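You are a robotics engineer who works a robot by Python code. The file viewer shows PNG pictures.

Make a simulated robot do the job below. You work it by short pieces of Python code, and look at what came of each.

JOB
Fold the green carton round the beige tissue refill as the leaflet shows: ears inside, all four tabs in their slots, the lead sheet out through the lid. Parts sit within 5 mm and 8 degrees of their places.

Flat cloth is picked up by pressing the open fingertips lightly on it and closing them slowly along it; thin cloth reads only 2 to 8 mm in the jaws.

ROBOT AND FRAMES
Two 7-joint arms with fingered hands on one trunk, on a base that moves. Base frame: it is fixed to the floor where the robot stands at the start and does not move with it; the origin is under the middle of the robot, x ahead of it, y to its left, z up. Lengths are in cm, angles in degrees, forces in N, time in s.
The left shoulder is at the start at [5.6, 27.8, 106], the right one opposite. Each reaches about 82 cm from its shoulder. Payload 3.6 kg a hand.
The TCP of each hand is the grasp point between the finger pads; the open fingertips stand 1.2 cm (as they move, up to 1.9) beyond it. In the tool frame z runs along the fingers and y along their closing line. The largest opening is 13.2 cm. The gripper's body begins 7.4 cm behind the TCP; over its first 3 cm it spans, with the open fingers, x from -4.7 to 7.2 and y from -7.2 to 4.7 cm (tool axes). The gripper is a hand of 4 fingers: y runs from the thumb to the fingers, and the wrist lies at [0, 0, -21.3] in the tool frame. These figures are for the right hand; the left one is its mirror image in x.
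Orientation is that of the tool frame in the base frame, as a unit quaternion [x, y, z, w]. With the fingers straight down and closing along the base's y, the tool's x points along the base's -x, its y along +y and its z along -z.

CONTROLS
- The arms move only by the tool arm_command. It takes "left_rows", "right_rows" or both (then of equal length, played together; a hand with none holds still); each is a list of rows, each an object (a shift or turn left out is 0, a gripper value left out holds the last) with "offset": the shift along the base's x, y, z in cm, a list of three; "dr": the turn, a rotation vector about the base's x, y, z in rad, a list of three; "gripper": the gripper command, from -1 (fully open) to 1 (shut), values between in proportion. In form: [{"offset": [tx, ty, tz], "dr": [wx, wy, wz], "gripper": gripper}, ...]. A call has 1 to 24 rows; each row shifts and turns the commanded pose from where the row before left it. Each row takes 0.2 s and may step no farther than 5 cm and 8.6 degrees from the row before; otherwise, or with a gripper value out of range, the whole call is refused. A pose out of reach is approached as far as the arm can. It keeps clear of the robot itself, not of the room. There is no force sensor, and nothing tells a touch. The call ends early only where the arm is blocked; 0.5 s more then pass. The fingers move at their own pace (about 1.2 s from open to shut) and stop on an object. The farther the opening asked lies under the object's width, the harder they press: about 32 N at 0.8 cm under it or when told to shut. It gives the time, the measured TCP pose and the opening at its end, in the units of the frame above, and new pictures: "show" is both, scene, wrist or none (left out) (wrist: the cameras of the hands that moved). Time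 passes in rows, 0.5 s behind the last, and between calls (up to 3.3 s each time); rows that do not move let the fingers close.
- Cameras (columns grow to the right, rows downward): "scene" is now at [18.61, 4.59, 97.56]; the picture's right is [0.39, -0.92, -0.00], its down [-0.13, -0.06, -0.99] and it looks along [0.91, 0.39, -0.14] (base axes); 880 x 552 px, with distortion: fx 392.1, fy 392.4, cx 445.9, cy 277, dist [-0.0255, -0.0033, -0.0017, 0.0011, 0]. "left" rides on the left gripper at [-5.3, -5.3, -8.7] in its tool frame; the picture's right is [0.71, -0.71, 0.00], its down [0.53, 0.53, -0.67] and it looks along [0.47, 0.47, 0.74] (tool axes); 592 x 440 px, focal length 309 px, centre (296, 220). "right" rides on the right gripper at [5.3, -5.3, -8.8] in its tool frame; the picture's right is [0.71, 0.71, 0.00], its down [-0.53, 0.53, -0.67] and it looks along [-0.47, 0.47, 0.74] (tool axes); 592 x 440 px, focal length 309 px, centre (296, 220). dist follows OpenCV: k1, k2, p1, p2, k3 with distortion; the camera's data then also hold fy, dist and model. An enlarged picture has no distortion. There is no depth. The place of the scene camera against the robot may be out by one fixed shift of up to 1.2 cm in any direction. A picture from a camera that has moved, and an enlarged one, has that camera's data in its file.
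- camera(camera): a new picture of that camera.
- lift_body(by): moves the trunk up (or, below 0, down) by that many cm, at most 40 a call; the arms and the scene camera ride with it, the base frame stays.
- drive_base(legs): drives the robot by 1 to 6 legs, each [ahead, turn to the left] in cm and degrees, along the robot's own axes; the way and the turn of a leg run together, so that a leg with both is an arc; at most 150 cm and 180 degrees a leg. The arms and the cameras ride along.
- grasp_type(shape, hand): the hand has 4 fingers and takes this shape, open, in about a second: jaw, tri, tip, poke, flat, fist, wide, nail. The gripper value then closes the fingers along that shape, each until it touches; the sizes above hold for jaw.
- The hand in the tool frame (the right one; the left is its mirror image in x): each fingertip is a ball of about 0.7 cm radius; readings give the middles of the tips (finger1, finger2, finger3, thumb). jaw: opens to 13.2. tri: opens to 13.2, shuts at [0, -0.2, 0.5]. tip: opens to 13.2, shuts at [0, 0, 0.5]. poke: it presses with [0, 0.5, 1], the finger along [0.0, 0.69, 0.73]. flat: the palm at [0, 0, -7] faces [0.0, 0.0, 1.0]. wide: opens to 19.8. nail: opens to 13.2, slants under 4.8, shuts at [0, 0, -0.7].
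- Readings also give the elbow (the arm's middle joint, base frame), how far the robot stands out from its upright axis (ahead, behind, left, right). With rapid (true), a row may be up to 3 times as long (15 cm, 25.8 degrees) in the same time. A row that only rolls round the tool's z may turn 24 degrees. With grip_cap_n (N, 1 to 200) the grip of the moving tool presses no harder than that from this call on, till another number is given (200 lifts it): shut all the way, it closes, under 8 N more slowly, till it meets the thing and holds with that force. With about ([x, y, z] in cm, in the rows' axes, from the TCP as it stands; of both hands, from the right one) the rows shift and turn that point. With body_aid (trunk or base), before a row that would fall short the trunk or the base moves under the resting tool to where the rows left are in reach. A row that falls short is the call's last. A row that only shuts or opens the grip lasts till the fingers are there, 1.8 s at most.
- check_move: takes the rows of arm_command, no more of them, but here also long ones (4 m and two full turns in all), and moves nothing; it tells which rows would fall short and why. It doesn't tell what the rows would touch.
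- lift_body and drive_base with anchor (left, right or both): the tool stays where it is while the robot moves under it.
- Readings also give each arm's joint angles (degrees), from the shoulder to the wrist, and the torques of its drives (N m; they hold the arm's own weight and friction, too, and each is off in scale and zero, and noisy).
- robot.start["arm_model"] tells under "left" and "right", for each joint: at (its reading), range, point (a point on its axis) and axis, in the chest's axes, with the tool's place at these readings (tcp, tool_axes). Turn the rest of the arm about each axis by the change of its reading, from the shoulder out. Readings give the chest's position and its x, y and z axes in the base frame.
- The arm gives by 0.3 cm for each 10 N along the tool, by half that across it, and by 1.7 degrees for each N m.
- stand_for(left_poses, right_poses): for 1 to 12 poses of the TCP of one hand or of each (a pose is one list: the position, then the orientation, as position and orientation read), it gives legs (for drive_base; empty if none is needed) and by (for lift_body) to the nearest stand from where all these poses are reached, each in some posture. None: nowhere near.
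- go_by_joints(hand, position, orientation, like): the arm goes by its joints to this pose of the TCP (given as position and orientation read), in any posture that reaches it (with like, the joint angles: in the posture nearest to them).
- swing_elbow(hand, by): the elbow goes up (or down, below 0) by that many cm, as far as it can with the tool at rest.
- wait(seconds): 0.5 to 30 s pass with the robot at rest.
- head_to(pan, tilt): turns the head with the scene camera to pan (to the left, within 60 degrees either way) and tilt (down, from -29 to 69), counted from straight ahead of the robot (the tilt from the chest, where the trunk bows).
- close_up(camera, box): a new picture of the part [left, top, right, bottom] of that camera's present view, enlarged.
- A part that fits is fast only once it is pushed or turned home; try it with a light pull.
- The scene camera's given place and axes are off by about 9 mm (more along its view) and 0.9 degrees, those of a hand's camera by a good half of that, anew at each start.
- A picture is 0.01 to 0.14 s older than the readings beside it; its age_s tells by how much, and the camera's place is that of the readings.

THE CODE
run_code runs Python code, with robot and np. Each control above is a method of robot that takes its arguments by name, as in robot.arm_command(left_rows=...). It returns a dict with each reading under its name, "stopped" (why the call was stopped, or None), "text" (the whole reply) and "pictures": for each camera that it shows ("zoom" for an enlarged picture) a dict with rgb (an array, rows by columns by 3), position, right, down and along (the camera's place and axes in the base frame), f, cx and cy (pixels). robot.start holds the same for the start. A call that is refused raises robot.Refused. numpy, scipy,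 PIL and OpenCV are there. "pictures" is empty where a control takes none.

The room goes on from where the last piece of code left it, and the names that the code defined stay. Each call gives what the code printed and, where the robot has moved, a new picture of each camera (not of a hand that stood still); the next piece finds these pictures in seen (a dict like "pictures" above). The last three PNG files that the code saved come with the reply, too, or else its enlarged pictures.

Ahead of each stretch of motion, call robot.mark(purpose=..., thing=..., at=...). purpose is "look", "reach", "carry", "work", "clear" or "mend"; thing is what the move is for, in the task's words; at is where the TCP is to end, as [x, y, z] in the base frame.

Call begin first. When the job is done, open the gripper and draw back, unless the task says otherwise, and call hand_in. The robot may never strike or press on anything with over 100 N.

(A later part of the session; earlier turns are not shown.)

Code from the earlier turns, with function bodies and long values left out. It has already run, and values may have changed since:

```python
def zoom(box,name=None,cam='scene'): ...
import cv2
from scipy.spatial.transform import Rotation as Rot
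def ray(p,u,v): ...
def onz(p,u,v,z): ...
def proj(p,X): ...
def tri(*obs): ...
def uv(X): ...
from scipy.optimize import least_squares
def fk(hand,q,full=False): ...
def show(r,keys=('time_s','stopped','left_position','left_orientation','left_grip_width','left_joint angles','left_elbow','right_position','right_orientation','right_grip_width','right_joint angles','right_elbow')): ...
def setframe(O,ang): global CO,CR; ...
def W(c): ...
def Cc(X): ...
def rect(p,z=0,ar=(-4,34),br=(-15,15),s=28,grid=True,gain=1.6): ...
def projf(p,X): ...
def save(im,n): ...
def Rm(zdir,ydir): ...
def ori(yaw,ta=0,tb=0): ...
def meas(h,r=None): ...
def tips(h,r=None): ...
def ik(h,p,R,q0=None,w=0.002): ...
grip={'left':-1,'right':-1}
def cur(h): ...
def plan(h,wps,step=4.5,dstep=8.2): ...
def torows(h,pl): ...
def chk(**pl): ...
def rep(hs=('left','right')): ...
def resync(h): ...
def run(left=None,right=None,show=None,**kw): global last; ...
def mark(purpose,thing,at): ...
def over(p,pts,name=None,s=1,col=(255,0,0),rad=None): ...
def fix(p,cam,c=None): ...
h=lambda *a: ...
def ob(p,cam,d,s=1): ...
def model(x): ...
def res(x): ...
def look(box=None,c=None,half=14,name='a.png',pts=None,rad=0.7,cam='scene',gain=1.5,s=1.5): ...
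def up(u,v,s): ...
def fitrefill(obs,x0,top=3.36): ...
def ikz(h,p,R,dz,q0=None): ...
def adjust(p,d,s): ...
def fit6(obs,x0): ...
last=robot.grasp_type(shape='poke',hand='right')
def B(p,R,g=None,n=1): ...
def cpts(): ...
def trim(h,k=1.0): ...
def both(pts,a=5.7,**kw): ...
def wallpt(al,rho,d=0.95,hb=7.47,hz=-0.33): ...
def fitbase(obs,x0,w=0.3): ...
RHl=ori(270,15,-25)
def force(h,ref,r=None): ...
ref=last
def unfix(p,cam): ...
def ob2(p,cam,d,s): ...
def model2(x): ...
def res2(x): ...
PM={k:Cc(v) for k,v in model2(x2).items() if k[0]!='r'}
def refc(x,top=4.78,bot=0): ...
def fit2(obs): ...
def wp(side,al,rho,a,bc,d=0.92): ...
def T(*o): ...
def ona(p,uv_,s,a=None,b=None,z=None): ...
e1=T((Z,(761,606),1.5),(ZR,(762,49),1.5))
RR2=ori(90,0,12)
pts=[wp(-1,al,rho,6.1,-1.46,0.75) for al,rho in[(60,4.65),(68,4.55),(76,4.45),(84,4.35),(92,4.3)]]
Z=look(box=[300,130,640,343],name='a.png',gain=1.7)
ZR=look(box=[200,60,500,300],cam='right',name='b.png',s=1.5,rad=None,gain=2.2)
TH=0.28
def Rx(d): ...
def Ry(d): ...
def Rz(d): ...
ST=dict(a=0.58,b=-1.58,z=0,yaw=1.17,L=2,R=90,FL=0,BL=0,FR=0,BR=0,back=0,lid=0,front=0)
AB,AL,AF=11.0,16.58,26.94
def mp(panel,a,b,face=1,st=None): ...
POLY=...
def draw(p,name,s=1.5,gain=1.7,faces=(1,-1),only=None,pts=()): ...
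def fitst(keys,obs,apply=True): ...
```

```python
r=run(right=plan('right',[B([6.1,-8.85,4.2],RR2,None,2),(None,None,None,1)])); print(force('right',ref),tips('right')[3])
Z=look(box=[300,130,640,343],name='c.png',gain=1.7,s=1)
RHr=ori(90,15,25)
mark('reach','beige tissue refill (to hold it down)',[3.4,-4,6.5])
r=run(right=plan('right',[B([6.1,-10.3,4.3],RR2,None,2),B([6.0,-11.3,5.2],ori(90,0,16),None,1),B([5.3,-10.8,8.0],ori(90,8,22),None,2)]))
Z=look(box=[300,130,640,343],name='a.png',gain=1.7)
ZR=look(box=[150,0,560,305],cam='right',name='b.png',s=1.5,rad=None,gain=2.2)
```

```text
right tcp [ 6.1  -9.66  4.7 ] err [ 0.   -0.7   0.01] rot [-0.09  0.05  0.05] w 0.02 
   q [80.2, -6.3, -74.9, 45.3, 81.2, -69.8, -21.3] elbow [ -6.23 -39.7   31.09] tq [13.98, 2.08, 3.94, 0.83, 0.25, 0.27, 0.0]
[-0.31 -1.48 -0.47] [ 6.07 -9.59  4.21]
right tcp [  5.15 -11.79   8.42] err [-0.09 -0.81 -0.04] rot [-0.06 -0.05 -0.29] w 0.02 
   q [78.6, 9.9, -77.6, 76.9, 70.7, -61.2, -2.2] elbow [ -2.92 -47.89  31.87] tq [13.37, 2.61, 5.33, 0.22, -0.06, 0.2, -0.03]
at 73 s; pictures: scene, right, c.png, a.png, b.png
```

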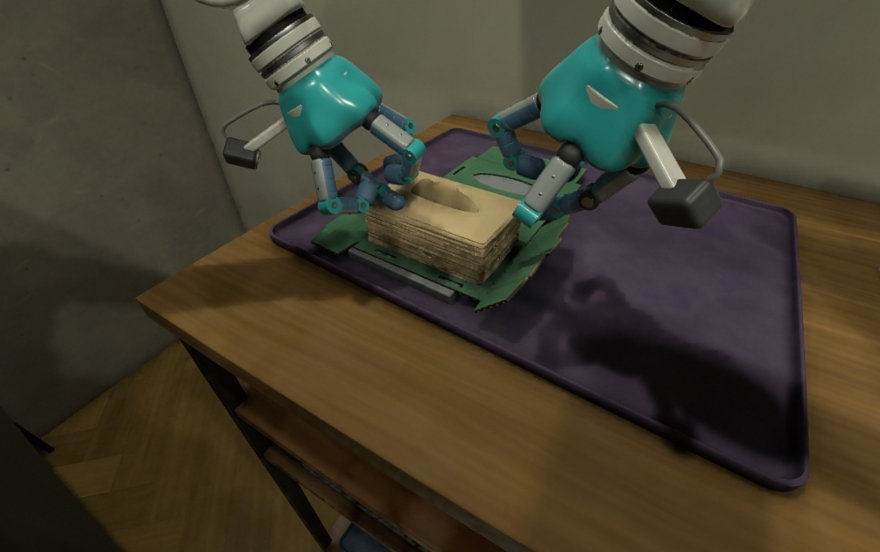

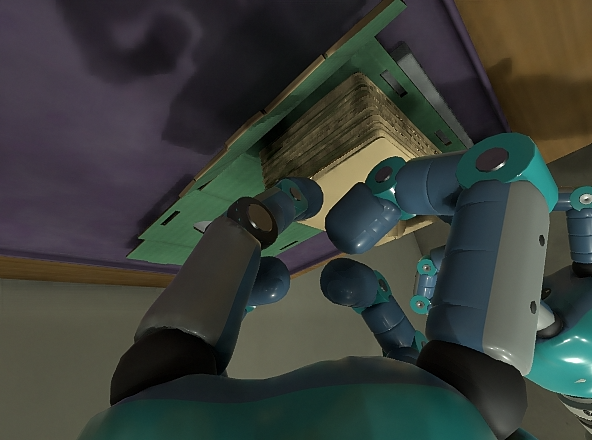

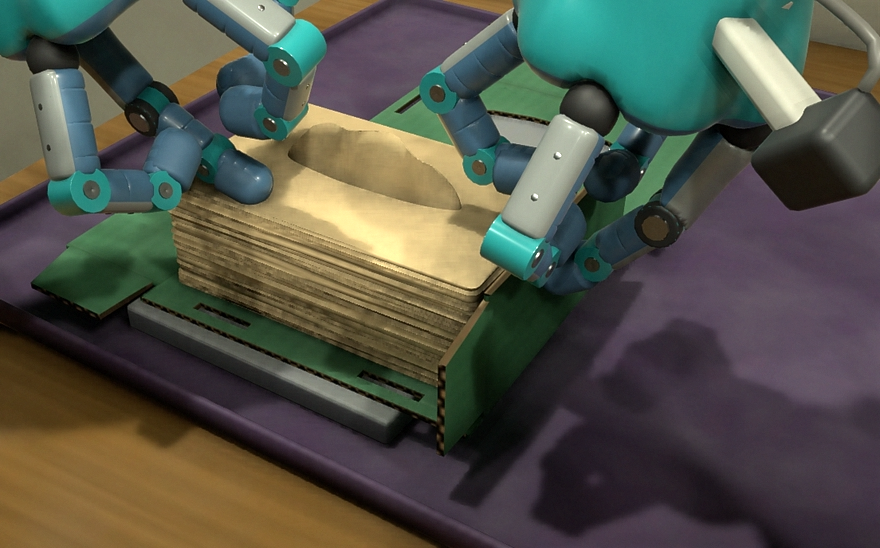

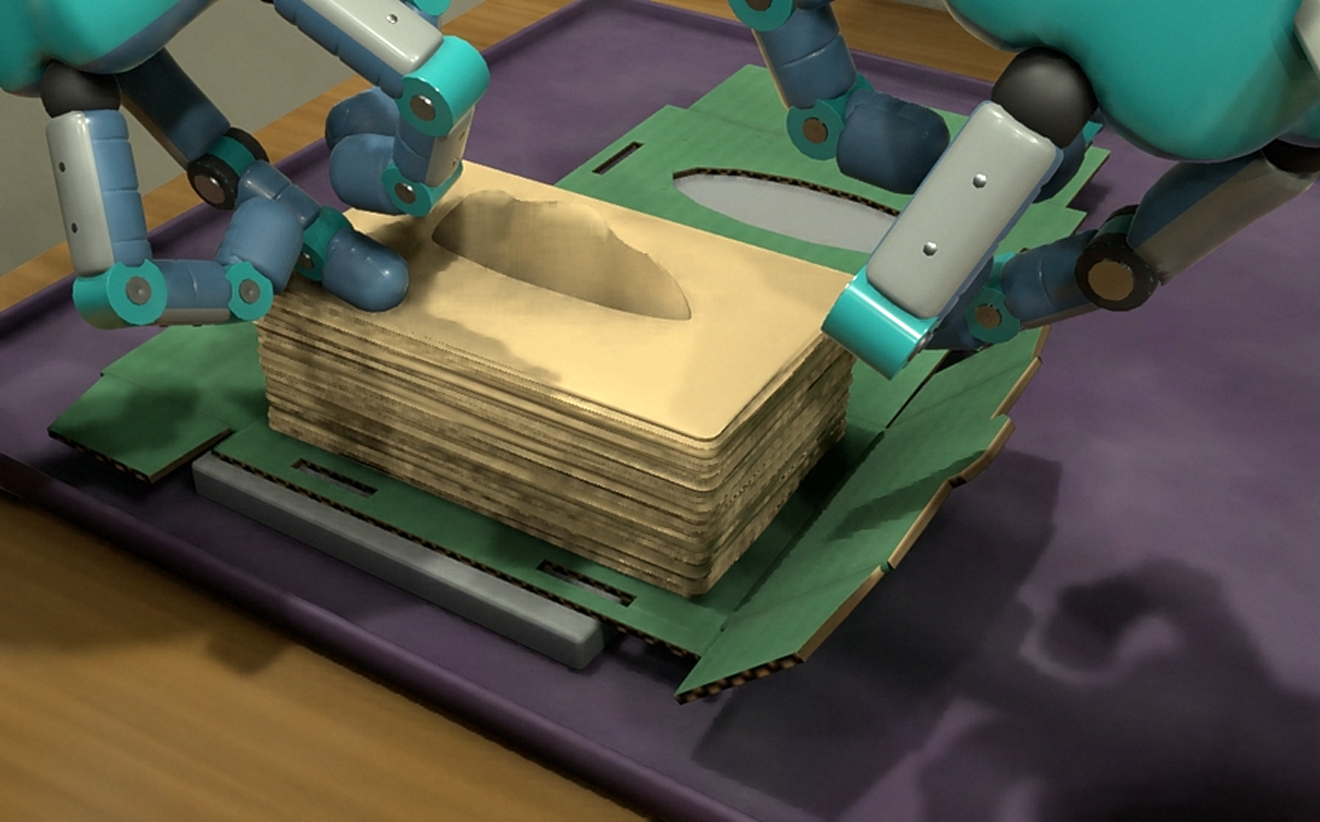

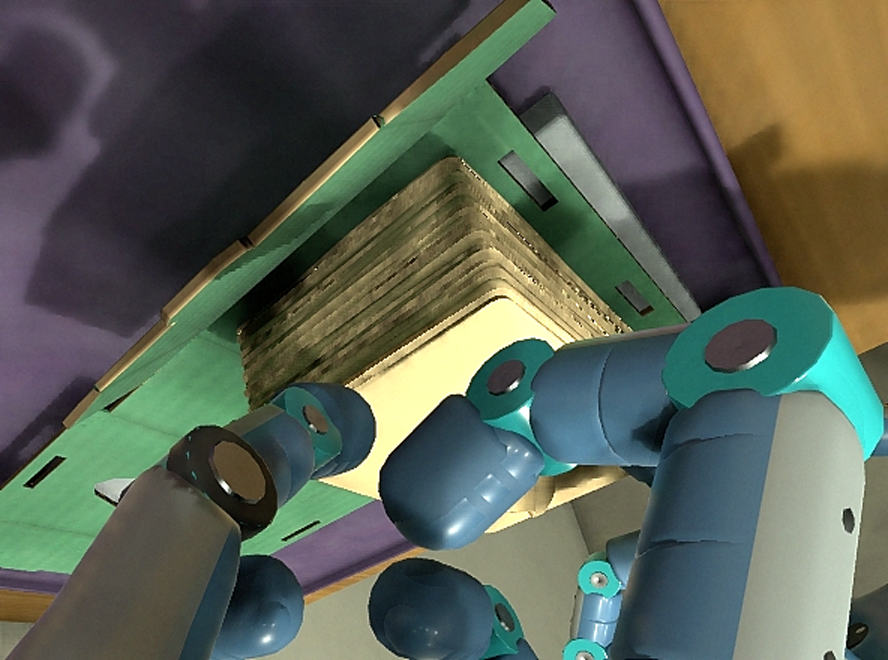

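```python
print(last['text'][-900:])
trim('right')
fitst(['a','b','yaw','R'],[(Z,('base',0,7.6,1),(212,450),1.5),(Z,('base',0,-7.6,1),(699,655),1.5),(Z,('front',32.35,7.6,1),(750,64),1.5),(Z,('FR',-1.9,-8.19,1),(674,695),1.5),(Z,('FR',-1.9,-12.06,1),(798,653),1.5),(Z,('R',0.96,-12.9,1),(882,564),1.5)])
for tb,ta in[(12,0),(25,0),(25,10)]:
    chk(right=plan('right',[B([6.1,-10,4.2],ori(90,ta,tb)),B([6.1,-8.8,4.2],ori(90,ta,tb))]))
```

```text
nt angles: [39.7, 70.9, -56.2, 112.9, -99.7, 49.5, 131.7]
left_joint torques: [4.14, 7.02, 0.72, -0.22, -0.25, 1.35, 0.16]
left_elbow: [80.5, 74.37, 119.32]
right_position: [87.98, 24.67, 96.42]
right_orientation: [0.233, 0.951, 0.168, 0.113]
right_grip_width: 0.02
right_shape: poke
right_fingertips: [[1.94, 0.0, -2.65], [-0.09, 1.87, -2.63], [-1.86, 0.0, -2.68], [0.03, -0.03, 0.49]]
right_joint angles: [78.6, 9.9, -77.6, 76.9, 70.7, -61.2, -2.2]
right_joint torques: [13.37, 2.61, 5.33, 0.22, -0.06, 0.2, -0.03]
right_elbow: [64.28, -3.73, 119.87]
right joints allow a turn about the tool's z of: [190.0, -170.0]
trunk travel left (down, up): [-53.3, 14.3]
robot x, y, heading: [42.26, 30.98, -23.4]
stands out: [50.8, 25.9, 61.9, 34.8]
chest position: [42.31, 30.82, 125.74]
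chest axes: [[0.9159, -0.4013, -0.0054], [0.4013, 0.9159, 0.0006], [0.0047, -0.0027, 1.0]]
head pan, tilt: [30.0, 40.1]
res [ 1.5 -0.9  0.5 -0.9 -1.1 -0.3 -0.1  1.5 -0.9  0.4 -0.   0.1]
{'a': 0.68, 'b': -1.59, 'yaw': 1.2, 'R': 45.29}
right right hand would fall short: row 3 (row 3: the arm would meet the robot's body; short by 0.9 cm and 0.0 degrees; the last pose is in reach with the trunk moved by -15.0 cm; with body_aid the robot looks for a place from which the rows are in reach)
right fingertips at the last pose, as now bent (base frame): [[88.3, 27.2, 95.4], [90.8, 28.0, 95.8], [91.7, 25.5, 95.4], [90.3, 26.9, 92.3]]
right every row is in reach
right fingertips at the last pose, as now bent (base frame): [[88.0, 26.6, 95.2], [90.5, 27.3, 96.0], [91.4, 24.9, 95.2], [90.3, 27.0, 92.3]]
right every row is in reach
right fingertips at the last pose, as now bent (base frame): [[87.6, 26.9, 94.8], [89.9, 27.6, 95.9], [90.8, 25.1, 95.5], [90.3, 27.0, 92.3]]
at 73 s; pictures: scene
```

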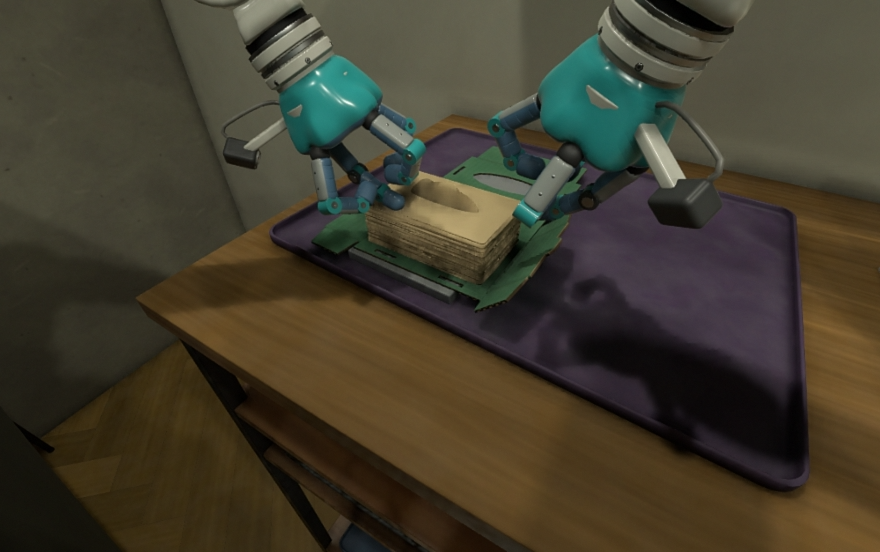

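```python
mark('work','right end wall of the green carton',wp(-1,98,4.65,6.4,-1.46))
RR3=ori(90,5,25)
pts=[wp(-1,al,rho,6.4,-1.47,0.9) for al,rho in[(45,5.3),(55,5.2),(65,5.05),(75,4.9),(85,4.75),(93,4.65),(100,4.6)]]
pl=plan('right',[B([6.2,-15.0,6.0],RR3),B([6.4,-14.7,2.4],RR3)]+[B(p,RR3) for p in pts]); chk(right=pl)
r=run(right=pl); print(force('right',ref),tips('right')[3])
last=robot.wait(seconds=4)
Z=look(box=[300,130,640,343],name='c.png',gain=1.7,s=1.5); Zhold=Z
r=run(right=plan('right',[B(wp(-1,al,rho,6.4,-1.47,0.9),RR3,None,2) for al,rho in[(90,4.7),(80,4.8)]]))
Z=look(box=[300,130,640,343],name='a.png',gain=1.7)
ZR=look(box=[150,0,560,305],cam='right',name='b.png',s=1.5,rad=None,gain=2.2)
```

```text
right every row is in reach
right fingertips at the last pose, as now bent (base frame): [[87.8, 26.3, 95.4], [90.3, 27.0, 96.3], [91.2, 24.5, 95.7], [90.4, 26.5, 92.6]]
right tcp [ 6.44 -9.35  5.04] err [0.08 0.02 0.03] rot [ 0.04 -0.21 -0.07] w 0.02 
   q [74.6, 3.8, -75.9, 63.9, 73.3, -56.5, -12.6] elbow [ -4.55 -45.24  29.33] tq [13.83, 1.09, 5.39, 0.87, -0.04, 0.51, 0.01]
[-1.23 -2.19 -1.64] [ 6.47 -9.21  4.52]
right tcp [  6.49 -10.83   4.92] err [0.13 0.17 0.03] rot [-0.07 -0.26  0.03] w 0.02 
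   q [74.6, 7.1, -77.4, 68.1, 73.8, -55.8, -11.1] elbow [ -3.69 -46.99  29.71] tq [13.92, 1.57, 5.34, 0.38, 0.16, 0.3, -0.05]
at 80 s; pictures: scene, right, c.png, a.png, b.png
```

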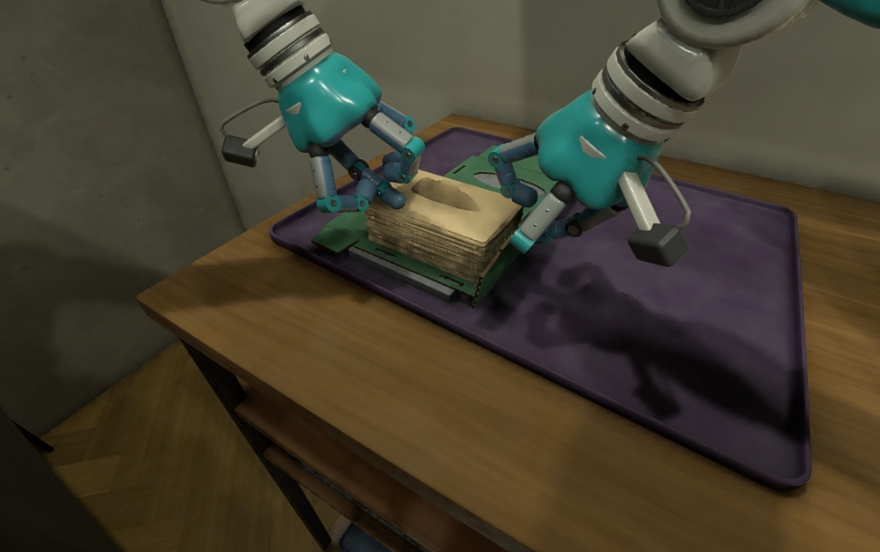

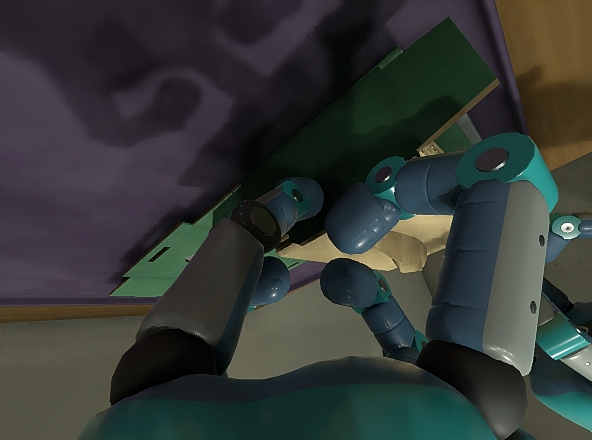

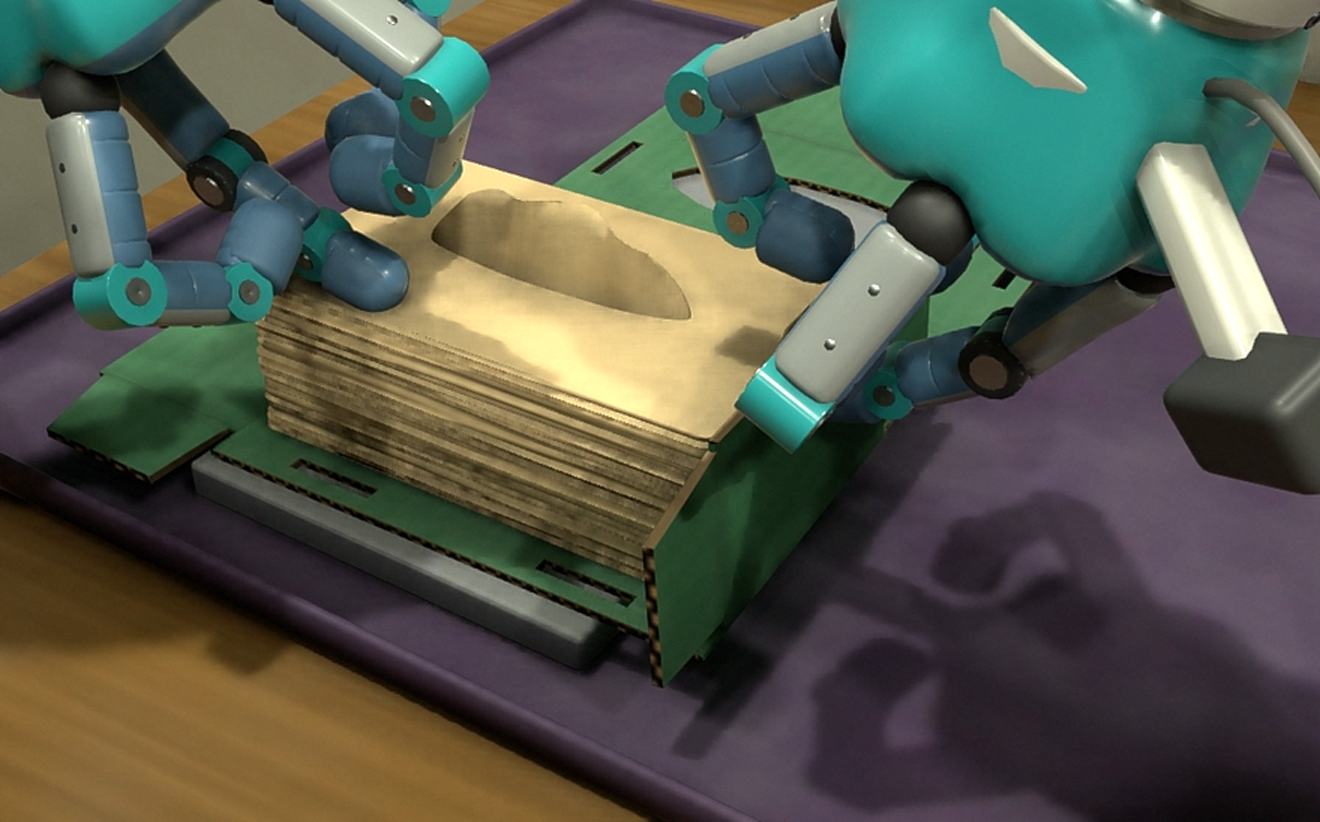

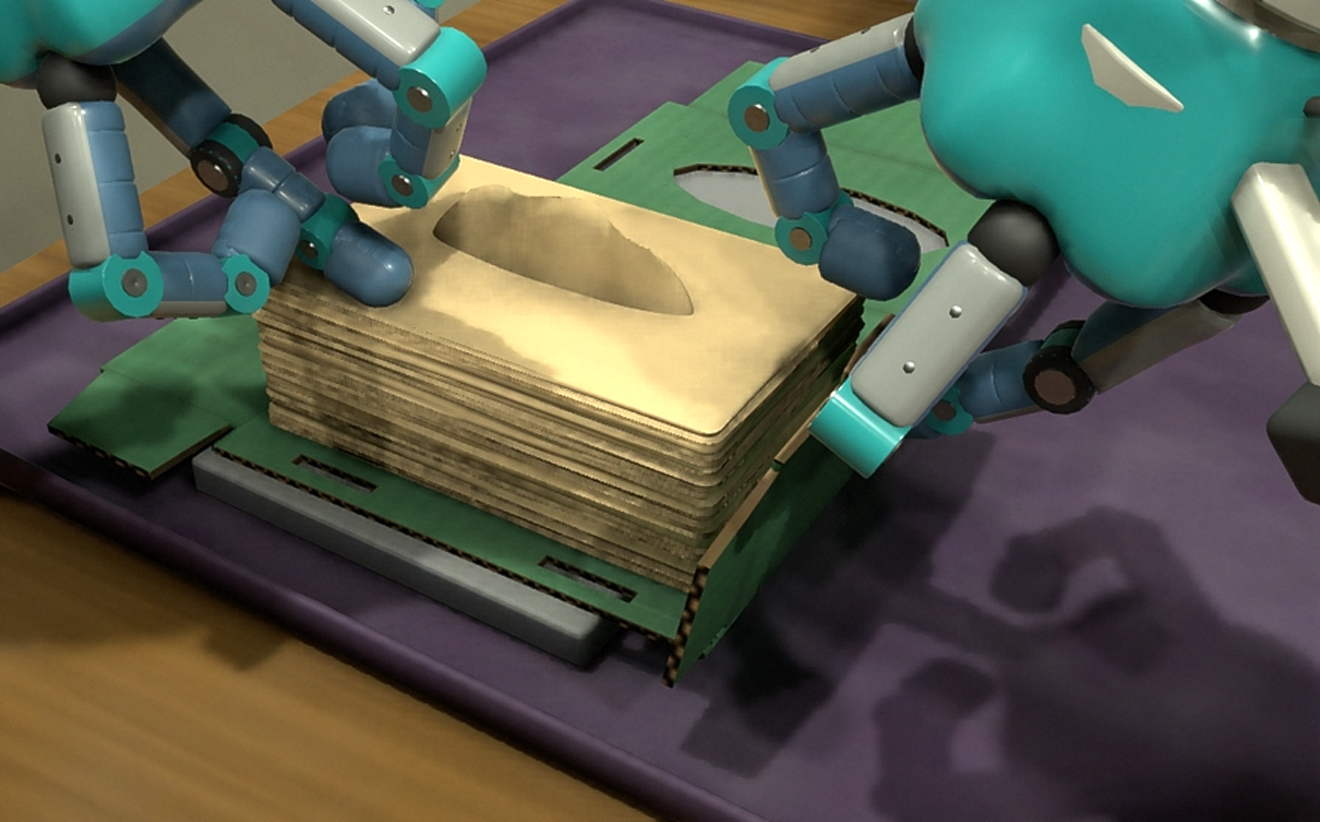

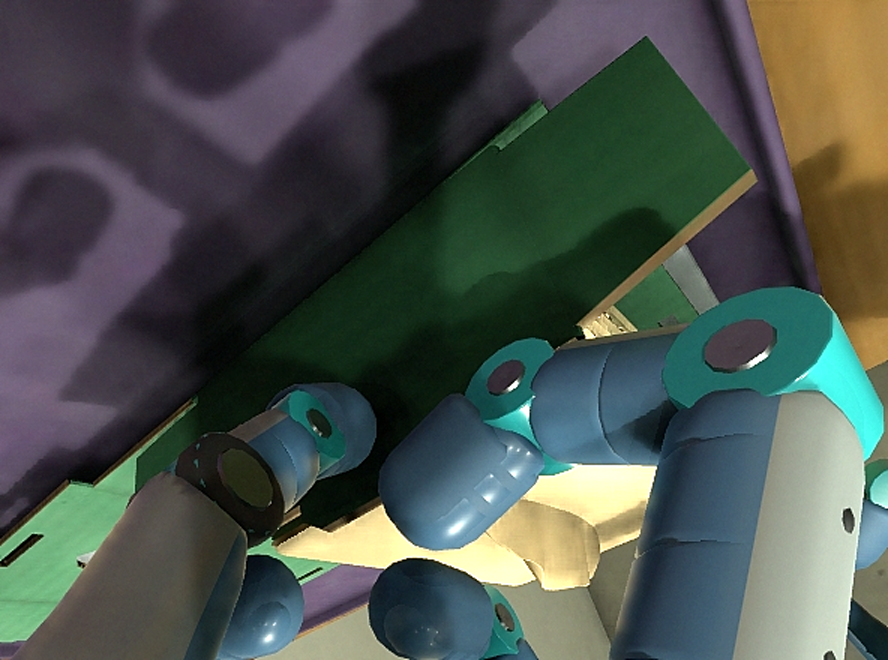

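```python
ob_=lambda Z,p1,p2,p3:[(Z,('base',0,7.6,1),(212,448),1.5),(Z,('FR',-1.9,-8.19,-1),p1,1.5),(Z,('FR',-1.9,-12.06,-1),p2,1.5),(Z,('R',0.96,-12.9,-1),p3,1.5)]
fitst(['R'],ob_(Zhold,(664,688),(653,549),(719,443)))
fitst(['R'],ob_(Z,(674,687),(708,570),(783,463)))
r=run(right=plan('right',[B(wp(-1,al,rho,6.4,-1.47,0.9),RR3,None,2) for al,rho in[(68,5.0),(56,5.15),(44,5.3)]]))
Z=look(box=[300,130,640,343],name='a.png',gain=1.7)
ZR=look(box=[150,0,560,305],cam='right',name='b.png',s=1.5,rad=None,gain=2.2)
```

```text
res [ 1.4  0.3  0.7  1.   1.   1.1 -2.3  3.9]
{'R': 96.91}
res [ 1.9 -2.4 -0.5  1.7  0.9 -0.4 -2.7  3.7]
{'R': 80.75}
right tcp [  6.33 -13.63   3.36] err [-0.03  0.09  0.  ] rot [ 0.04 -0.21 -0.07] w 0.02 
   q [71.9, 11.5, -78.4, 73.3, 71.9, -54.8, -10.4] elbow [ -3.28 -49.92  28.48] tq [13.82, 1.89, 5.16, 1.03, 0.15, 0.22, -0.05]
at 82 s; pictures: scene, right, a.png, b.png
```

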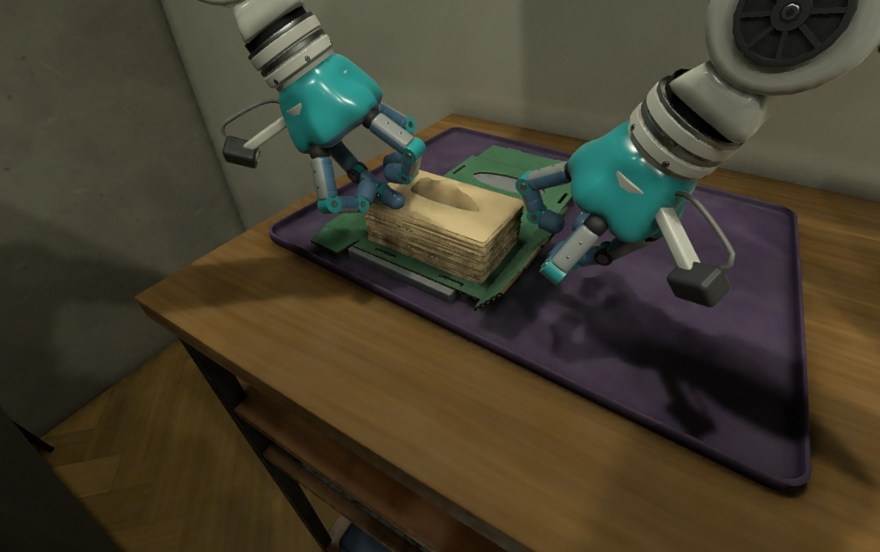

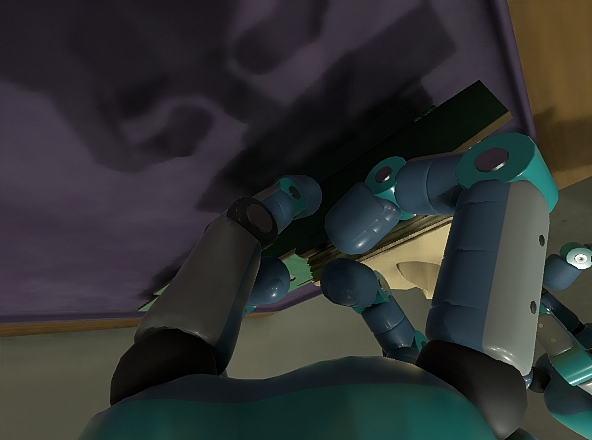

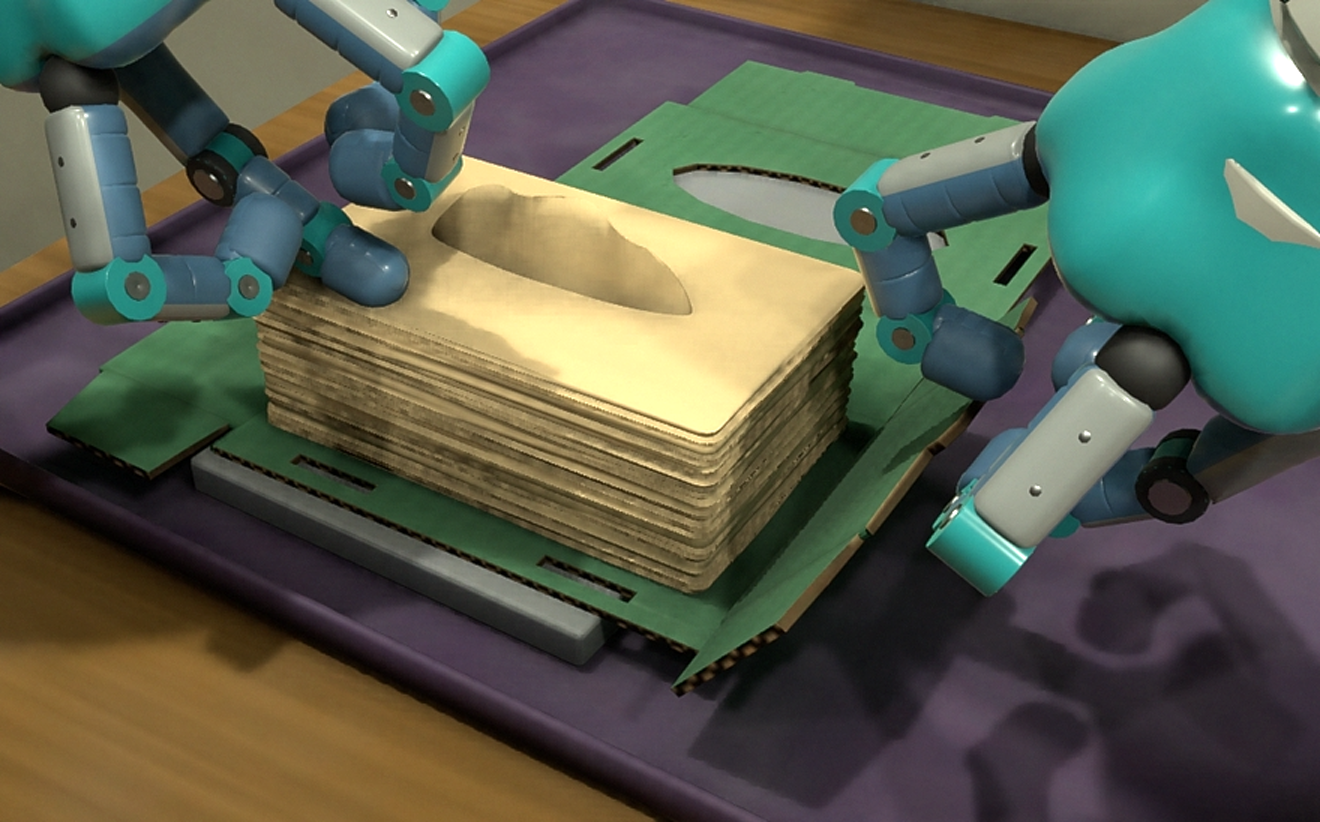

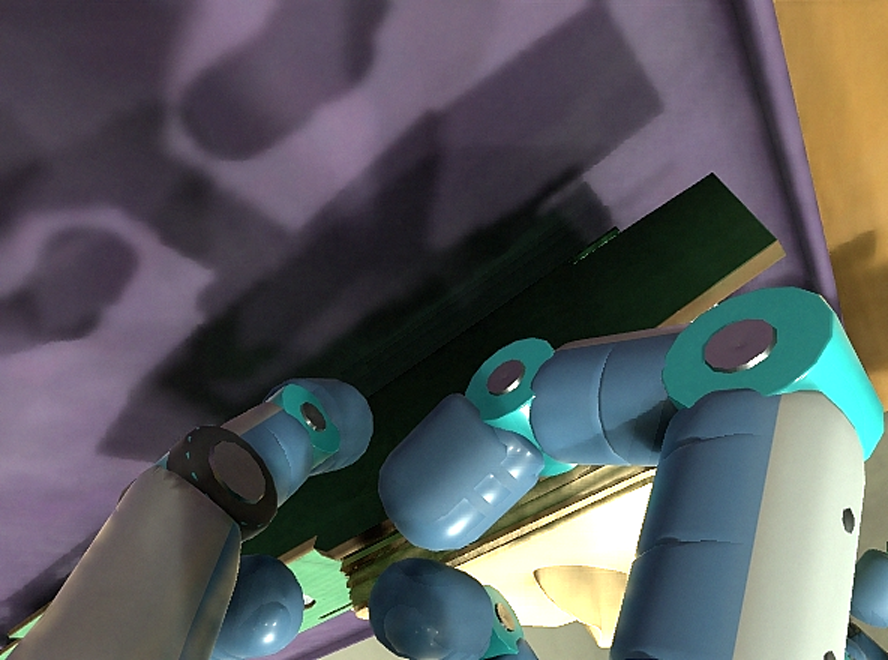

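```python
fitst(['a','b','R'],[(Z,('base',0,7.6,1),(210,445),1.5),(Z,('front',32.35,7.6,1),(749,60),1.5),(Z,('FR',-1.9,-8.19,1),(671,687),1.5),(Z,('FR',-1.9,-12.06,1),(775,623),1.5),(Z,('R',0.96,-12.9,1),(864,528),1.5)])
```

```text
res [ 2.3 -1.5 -0.4 -0.5 -0.1  0.6  1.3  0.  -2.9  1.5]
{'a': 0.74, 'b': -1.55, 'R': 53.44}
at 82 s; pictures: none, as the robot has not moved
```

```python
def ctr(a=5.83,b=0,z=0): return np.array([ST['a'],ST['b'],0])+Rz(ST['yaw'])@np.array([a,b,z])
print(ctr(5.98,0.03))
mark('clear','green carton',[6.5,-1.4,12])
L=plan('left',[B([2.9,2.0,7.0],RHl,None,2),([4.5,0.5,11],ori(235,8,-12),None,3),([6.6,-1.43,12],ori(181.2,0,0))])
R=plan('right',[B([6.4,-16,4],RR3,None,2),([6.4,-21,9],ori(90,3,8),None,3)])
r=run(left=L,right=R)
last=robot.grasp_type(shape='tip',hand='left'); last=robot.grasp_type(shape='jaw',hand='right')
print(last['left_fingertips'],last['right_fingertips']); rep()
Z=look(box=[220,20,700,321],name='a.png',gain=1.7,pts=np.r_[tips('left'),tips('right')])
```

```text
[ 6.72 -1.39  0.  ]
left tcp [ 6.55 -1.35 12.16] err [-0.05  0.08  0.16] rot [ 0.26 -0.02  0.06] w 0.0 
   q [68.9, 53.5, -67.4, 100.0, -96.9, 87.2, 57.1] elbow [-11.94  20.83  35.43] tq [14.13, 5.63, 6.23, 0.72, 0.02, 0.0, 0.14]
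right tcp [  6.32 -21.09   9.2 ] err [-0.08 -0.09  0.2 ] rot [0.16 0.01 0.11] w 0.02 
   q [80.8, 18.4, -78.1, 81.2, 80.3, -74.7, -8.0] elbow [ -1.88 -51.53  34.28] tq [14.45, 3.31, 5.53, 0.15, -0.04, -0.02, -0.01]
[[-9.6, -0.06, -0.93], [0.02, 7.2, 0.53], [9.61, -0.02, -0.88], [-0.03, -7.26, 0.49]] [[7.06, 0.03, 0.6], [-0.07, 7.14, 0.65], [-7.1, 0.05, 0.57], [-0.02, -7.06, 0.54]]
left tcp [ 6.56 -1.36 12.16] err [-0.04  0.07  0.16] rot [ 0.26 -0.02  0.22] w 13.2 
   q [68.9, 53.5, -67.4, 100.0, -96.9, 87.2, 57.1] elbow [-11.94  20.83  35.43] tq [13.63, 5.46, 6.21, 0.56, 0.03, 0.03, 0.12]
right tcp [  6.42 -20.87   9.04] err [0.02 0.13 0.04] rot [0.16 0.01 0.11] w 12.92 
   q [80.7, 18.3, -78.1, 81.2, 80.3, -74.7, -7.9] elbow [ -1.6  -51.82  34.25] tq [14.65, 3.51, 5.62, -0.02, 0.08, -0.01, -0.09]
at 87 s; pictures: scene, right, left, a.png
```

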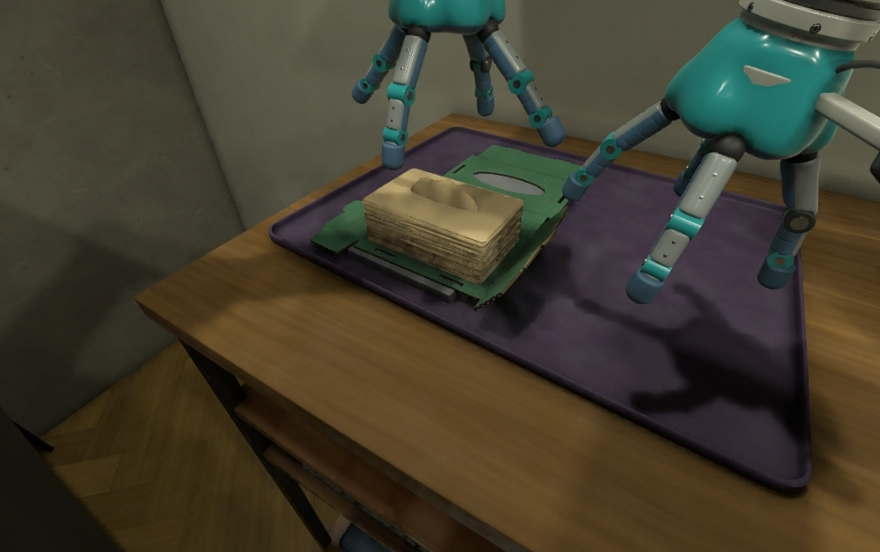

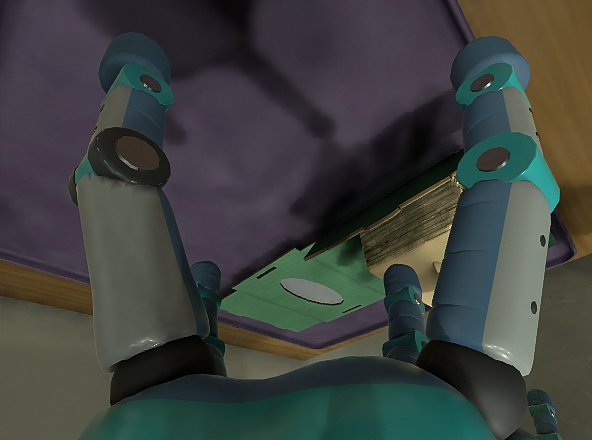

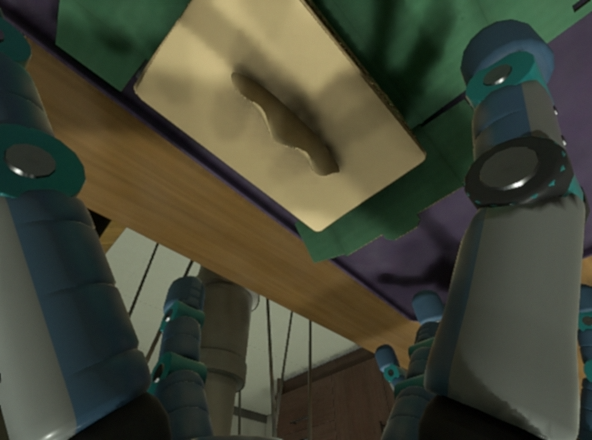

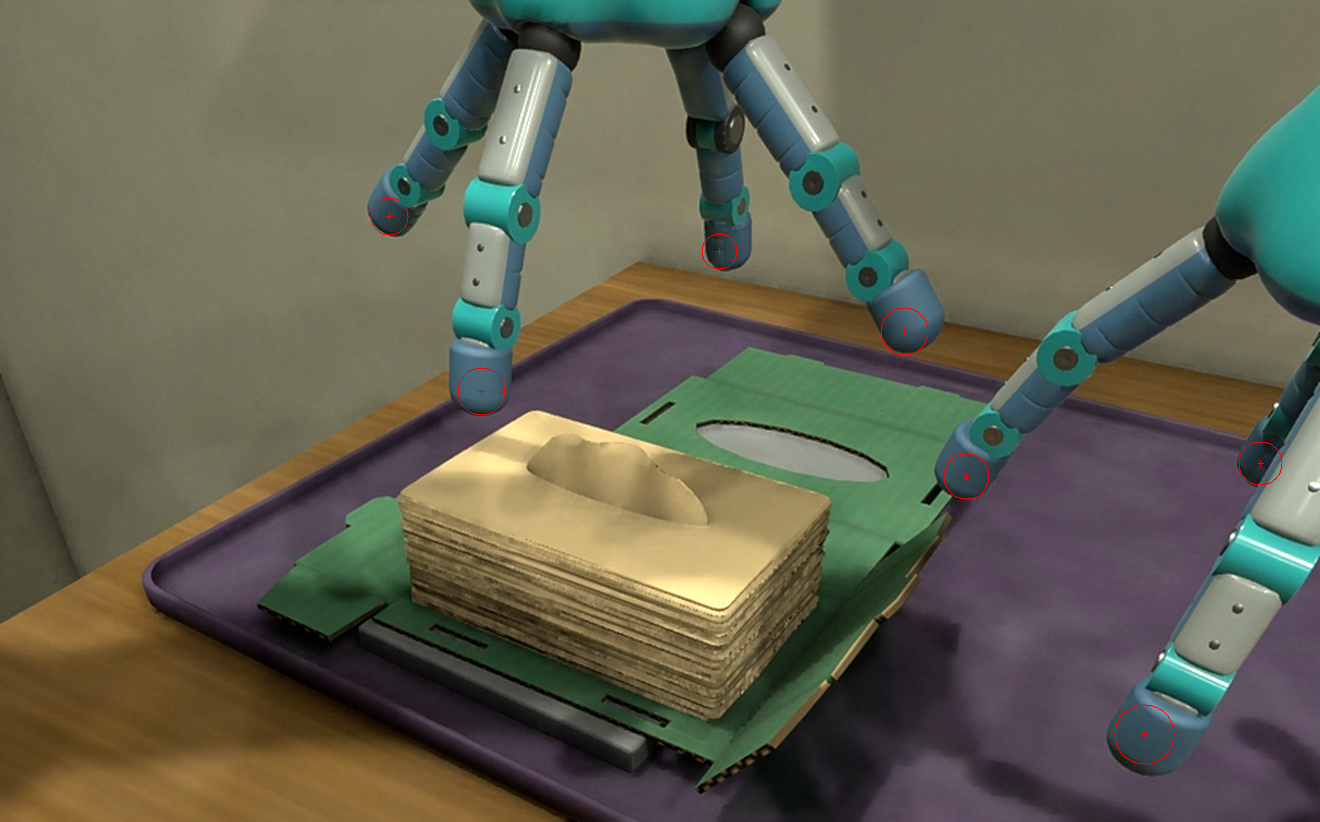

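```python
L_=fix(seen['left'],'left'); print([ona(L_,v,1,z=4.78) for v in[(132,90),(319,234),(429,156)]], refc([6.72,-1.39,1.2])[[0,3,2]])
trim('left',0.7); grip['left']=-1; grip['right']=-1
RP=ori(181.2,0,0)
mark('reach','beige tissue refill',[6.68,-1.39,4.25])
r=run(left=plan('left',[([6.68,-1.39,7],RP,-0.85,2),([6.68,-1.39,4.25],RP,-0.7,2),(None,None,1,1)]),grip_cap_n=8)
print(last['left_fingertips'],tips('left'))
Z=look(box=[280,100,600,301],name='a.png',gain=1.7,pts=np.r_[tips('left')])
```

```text
[array([1.91, 5.82, 4.78]), array([ 2.08, -8.46,  4.78]), array([10.97, -8.09,  4.78])] [[ 2.25  5.38  4.78]
 [ 2.53 -8.34  4.78]
 [11.19 -8.16  4.78]]
left tcp [ 6.72 -1.39  4.21] err [ 0.04 -0.   -0.04] rot [ 0.2  -0.12  0.22] w 8.23 
   q [62.6, 49.3, -71.4, 94.8, -104.0, 80.2, 55.3] elbow [-12.41  19.88  31.19] tq [13.69, 5.33, 6.07, 0.75, 0.03, 0.03, 0.09]
[[-8.82, -0.02, -0.17], [0.05, 4.72, 0.48], [8.69, 0.01, -0.17], [-0.03, -5.06, 0.52]] [[  6.52   7.43   4.41]
 [  2.    -1.56   3.72]
 [  6.92 -10.08   4.35]
 [ 11.78  -1.23   3.7 ]]
at 91 s; pictures: scene, left, a.png
```

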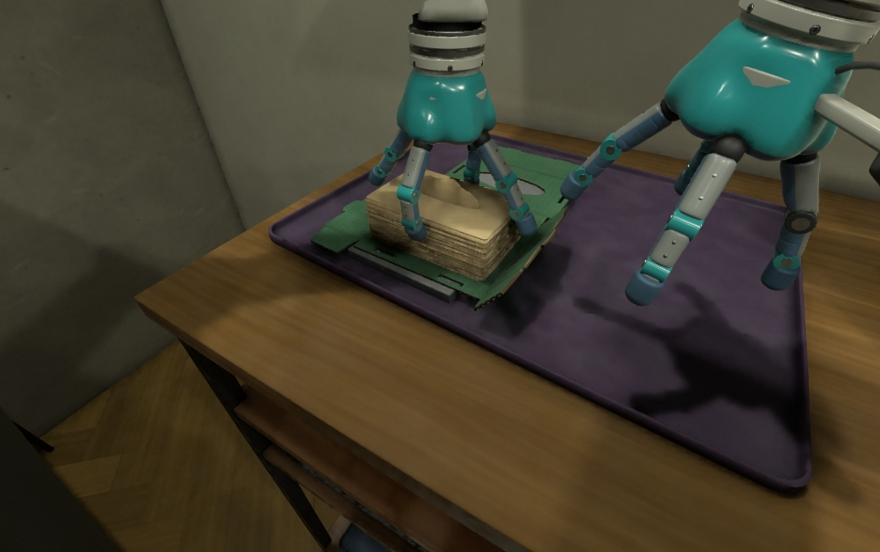

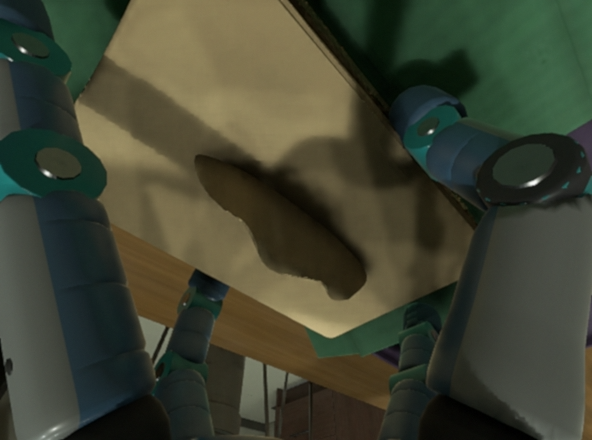

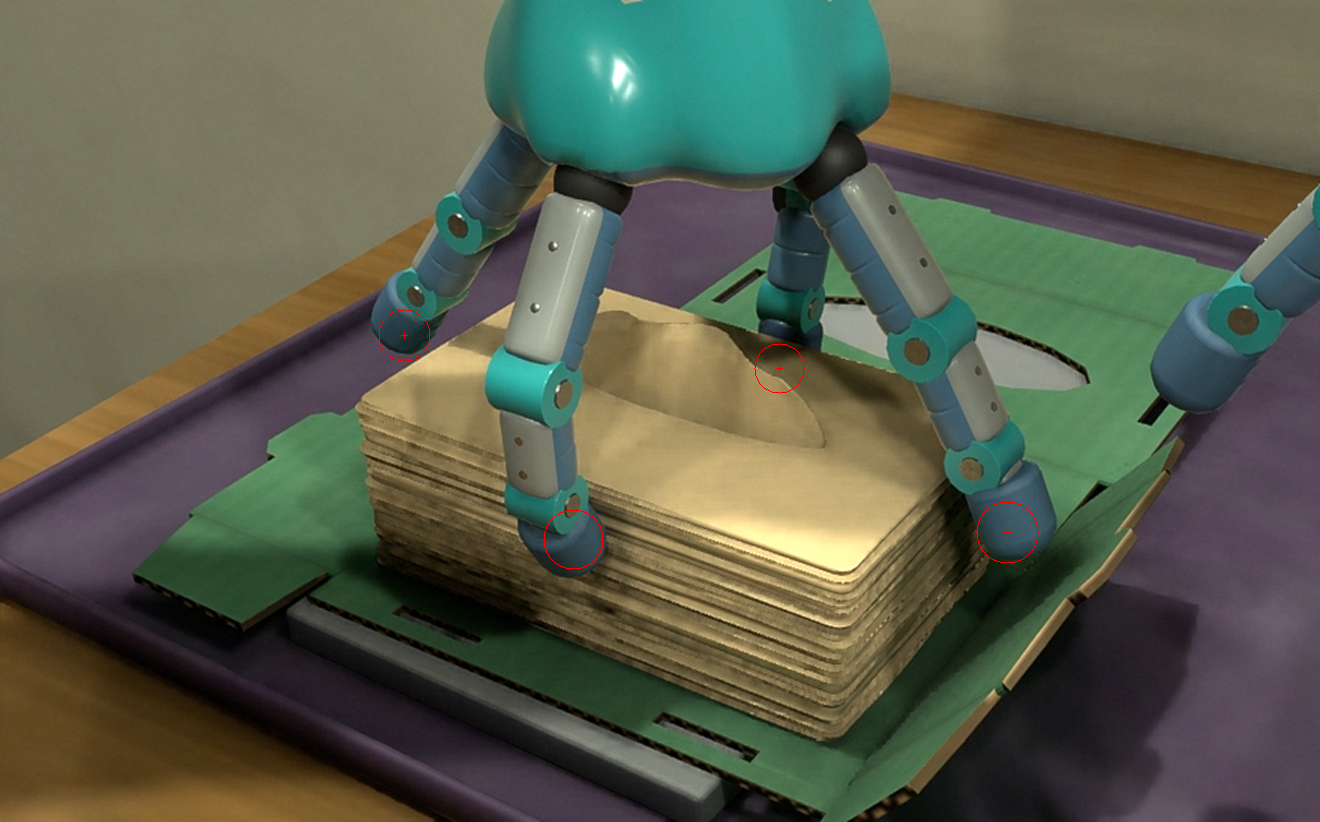

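```python
mark('carry','beige tissue refill',[21.0,-1.1,4.25])
pl=plan('left',[([6.72,-1.39,5.3],RP,1,2),([10,-1.3,5.6],RP,1,2),([20,-1.1,5.5],RP,1,4),([21,-1.1,5.1],RP,1,1)]); chk(left=pl+plan('left',[([21,-1.1,4.2],RP)])[-1:])
r=run(left=pl)
Z=look(box=[280,70,660,308],name='a.png',gain=1.7)
```

```text
left every row is in reach
left fingertips at the last pose, as now bent (base frame): [[111.0, 34.7, 92.3], [102.9, 28.9, 91.6], [103.3, 19.0, 92.3], [111.6, 24.6, 91.6]]
left tcp [21.04 -1.28  5.02] err [ 0.04 -0.18 -0.08] rot [0.06 0.1  0.06] w 8.15 
   q [73.7, 26.2, -70.1, 39.6, -98.4, 80.0, 24.3] elbow [-6.    7.27 32.04] tq [17.99, 5.78, 3.84, 0.7, -0.07, 0.02, 0.12]
at 93 s; pictures: scene, left, a.png
```

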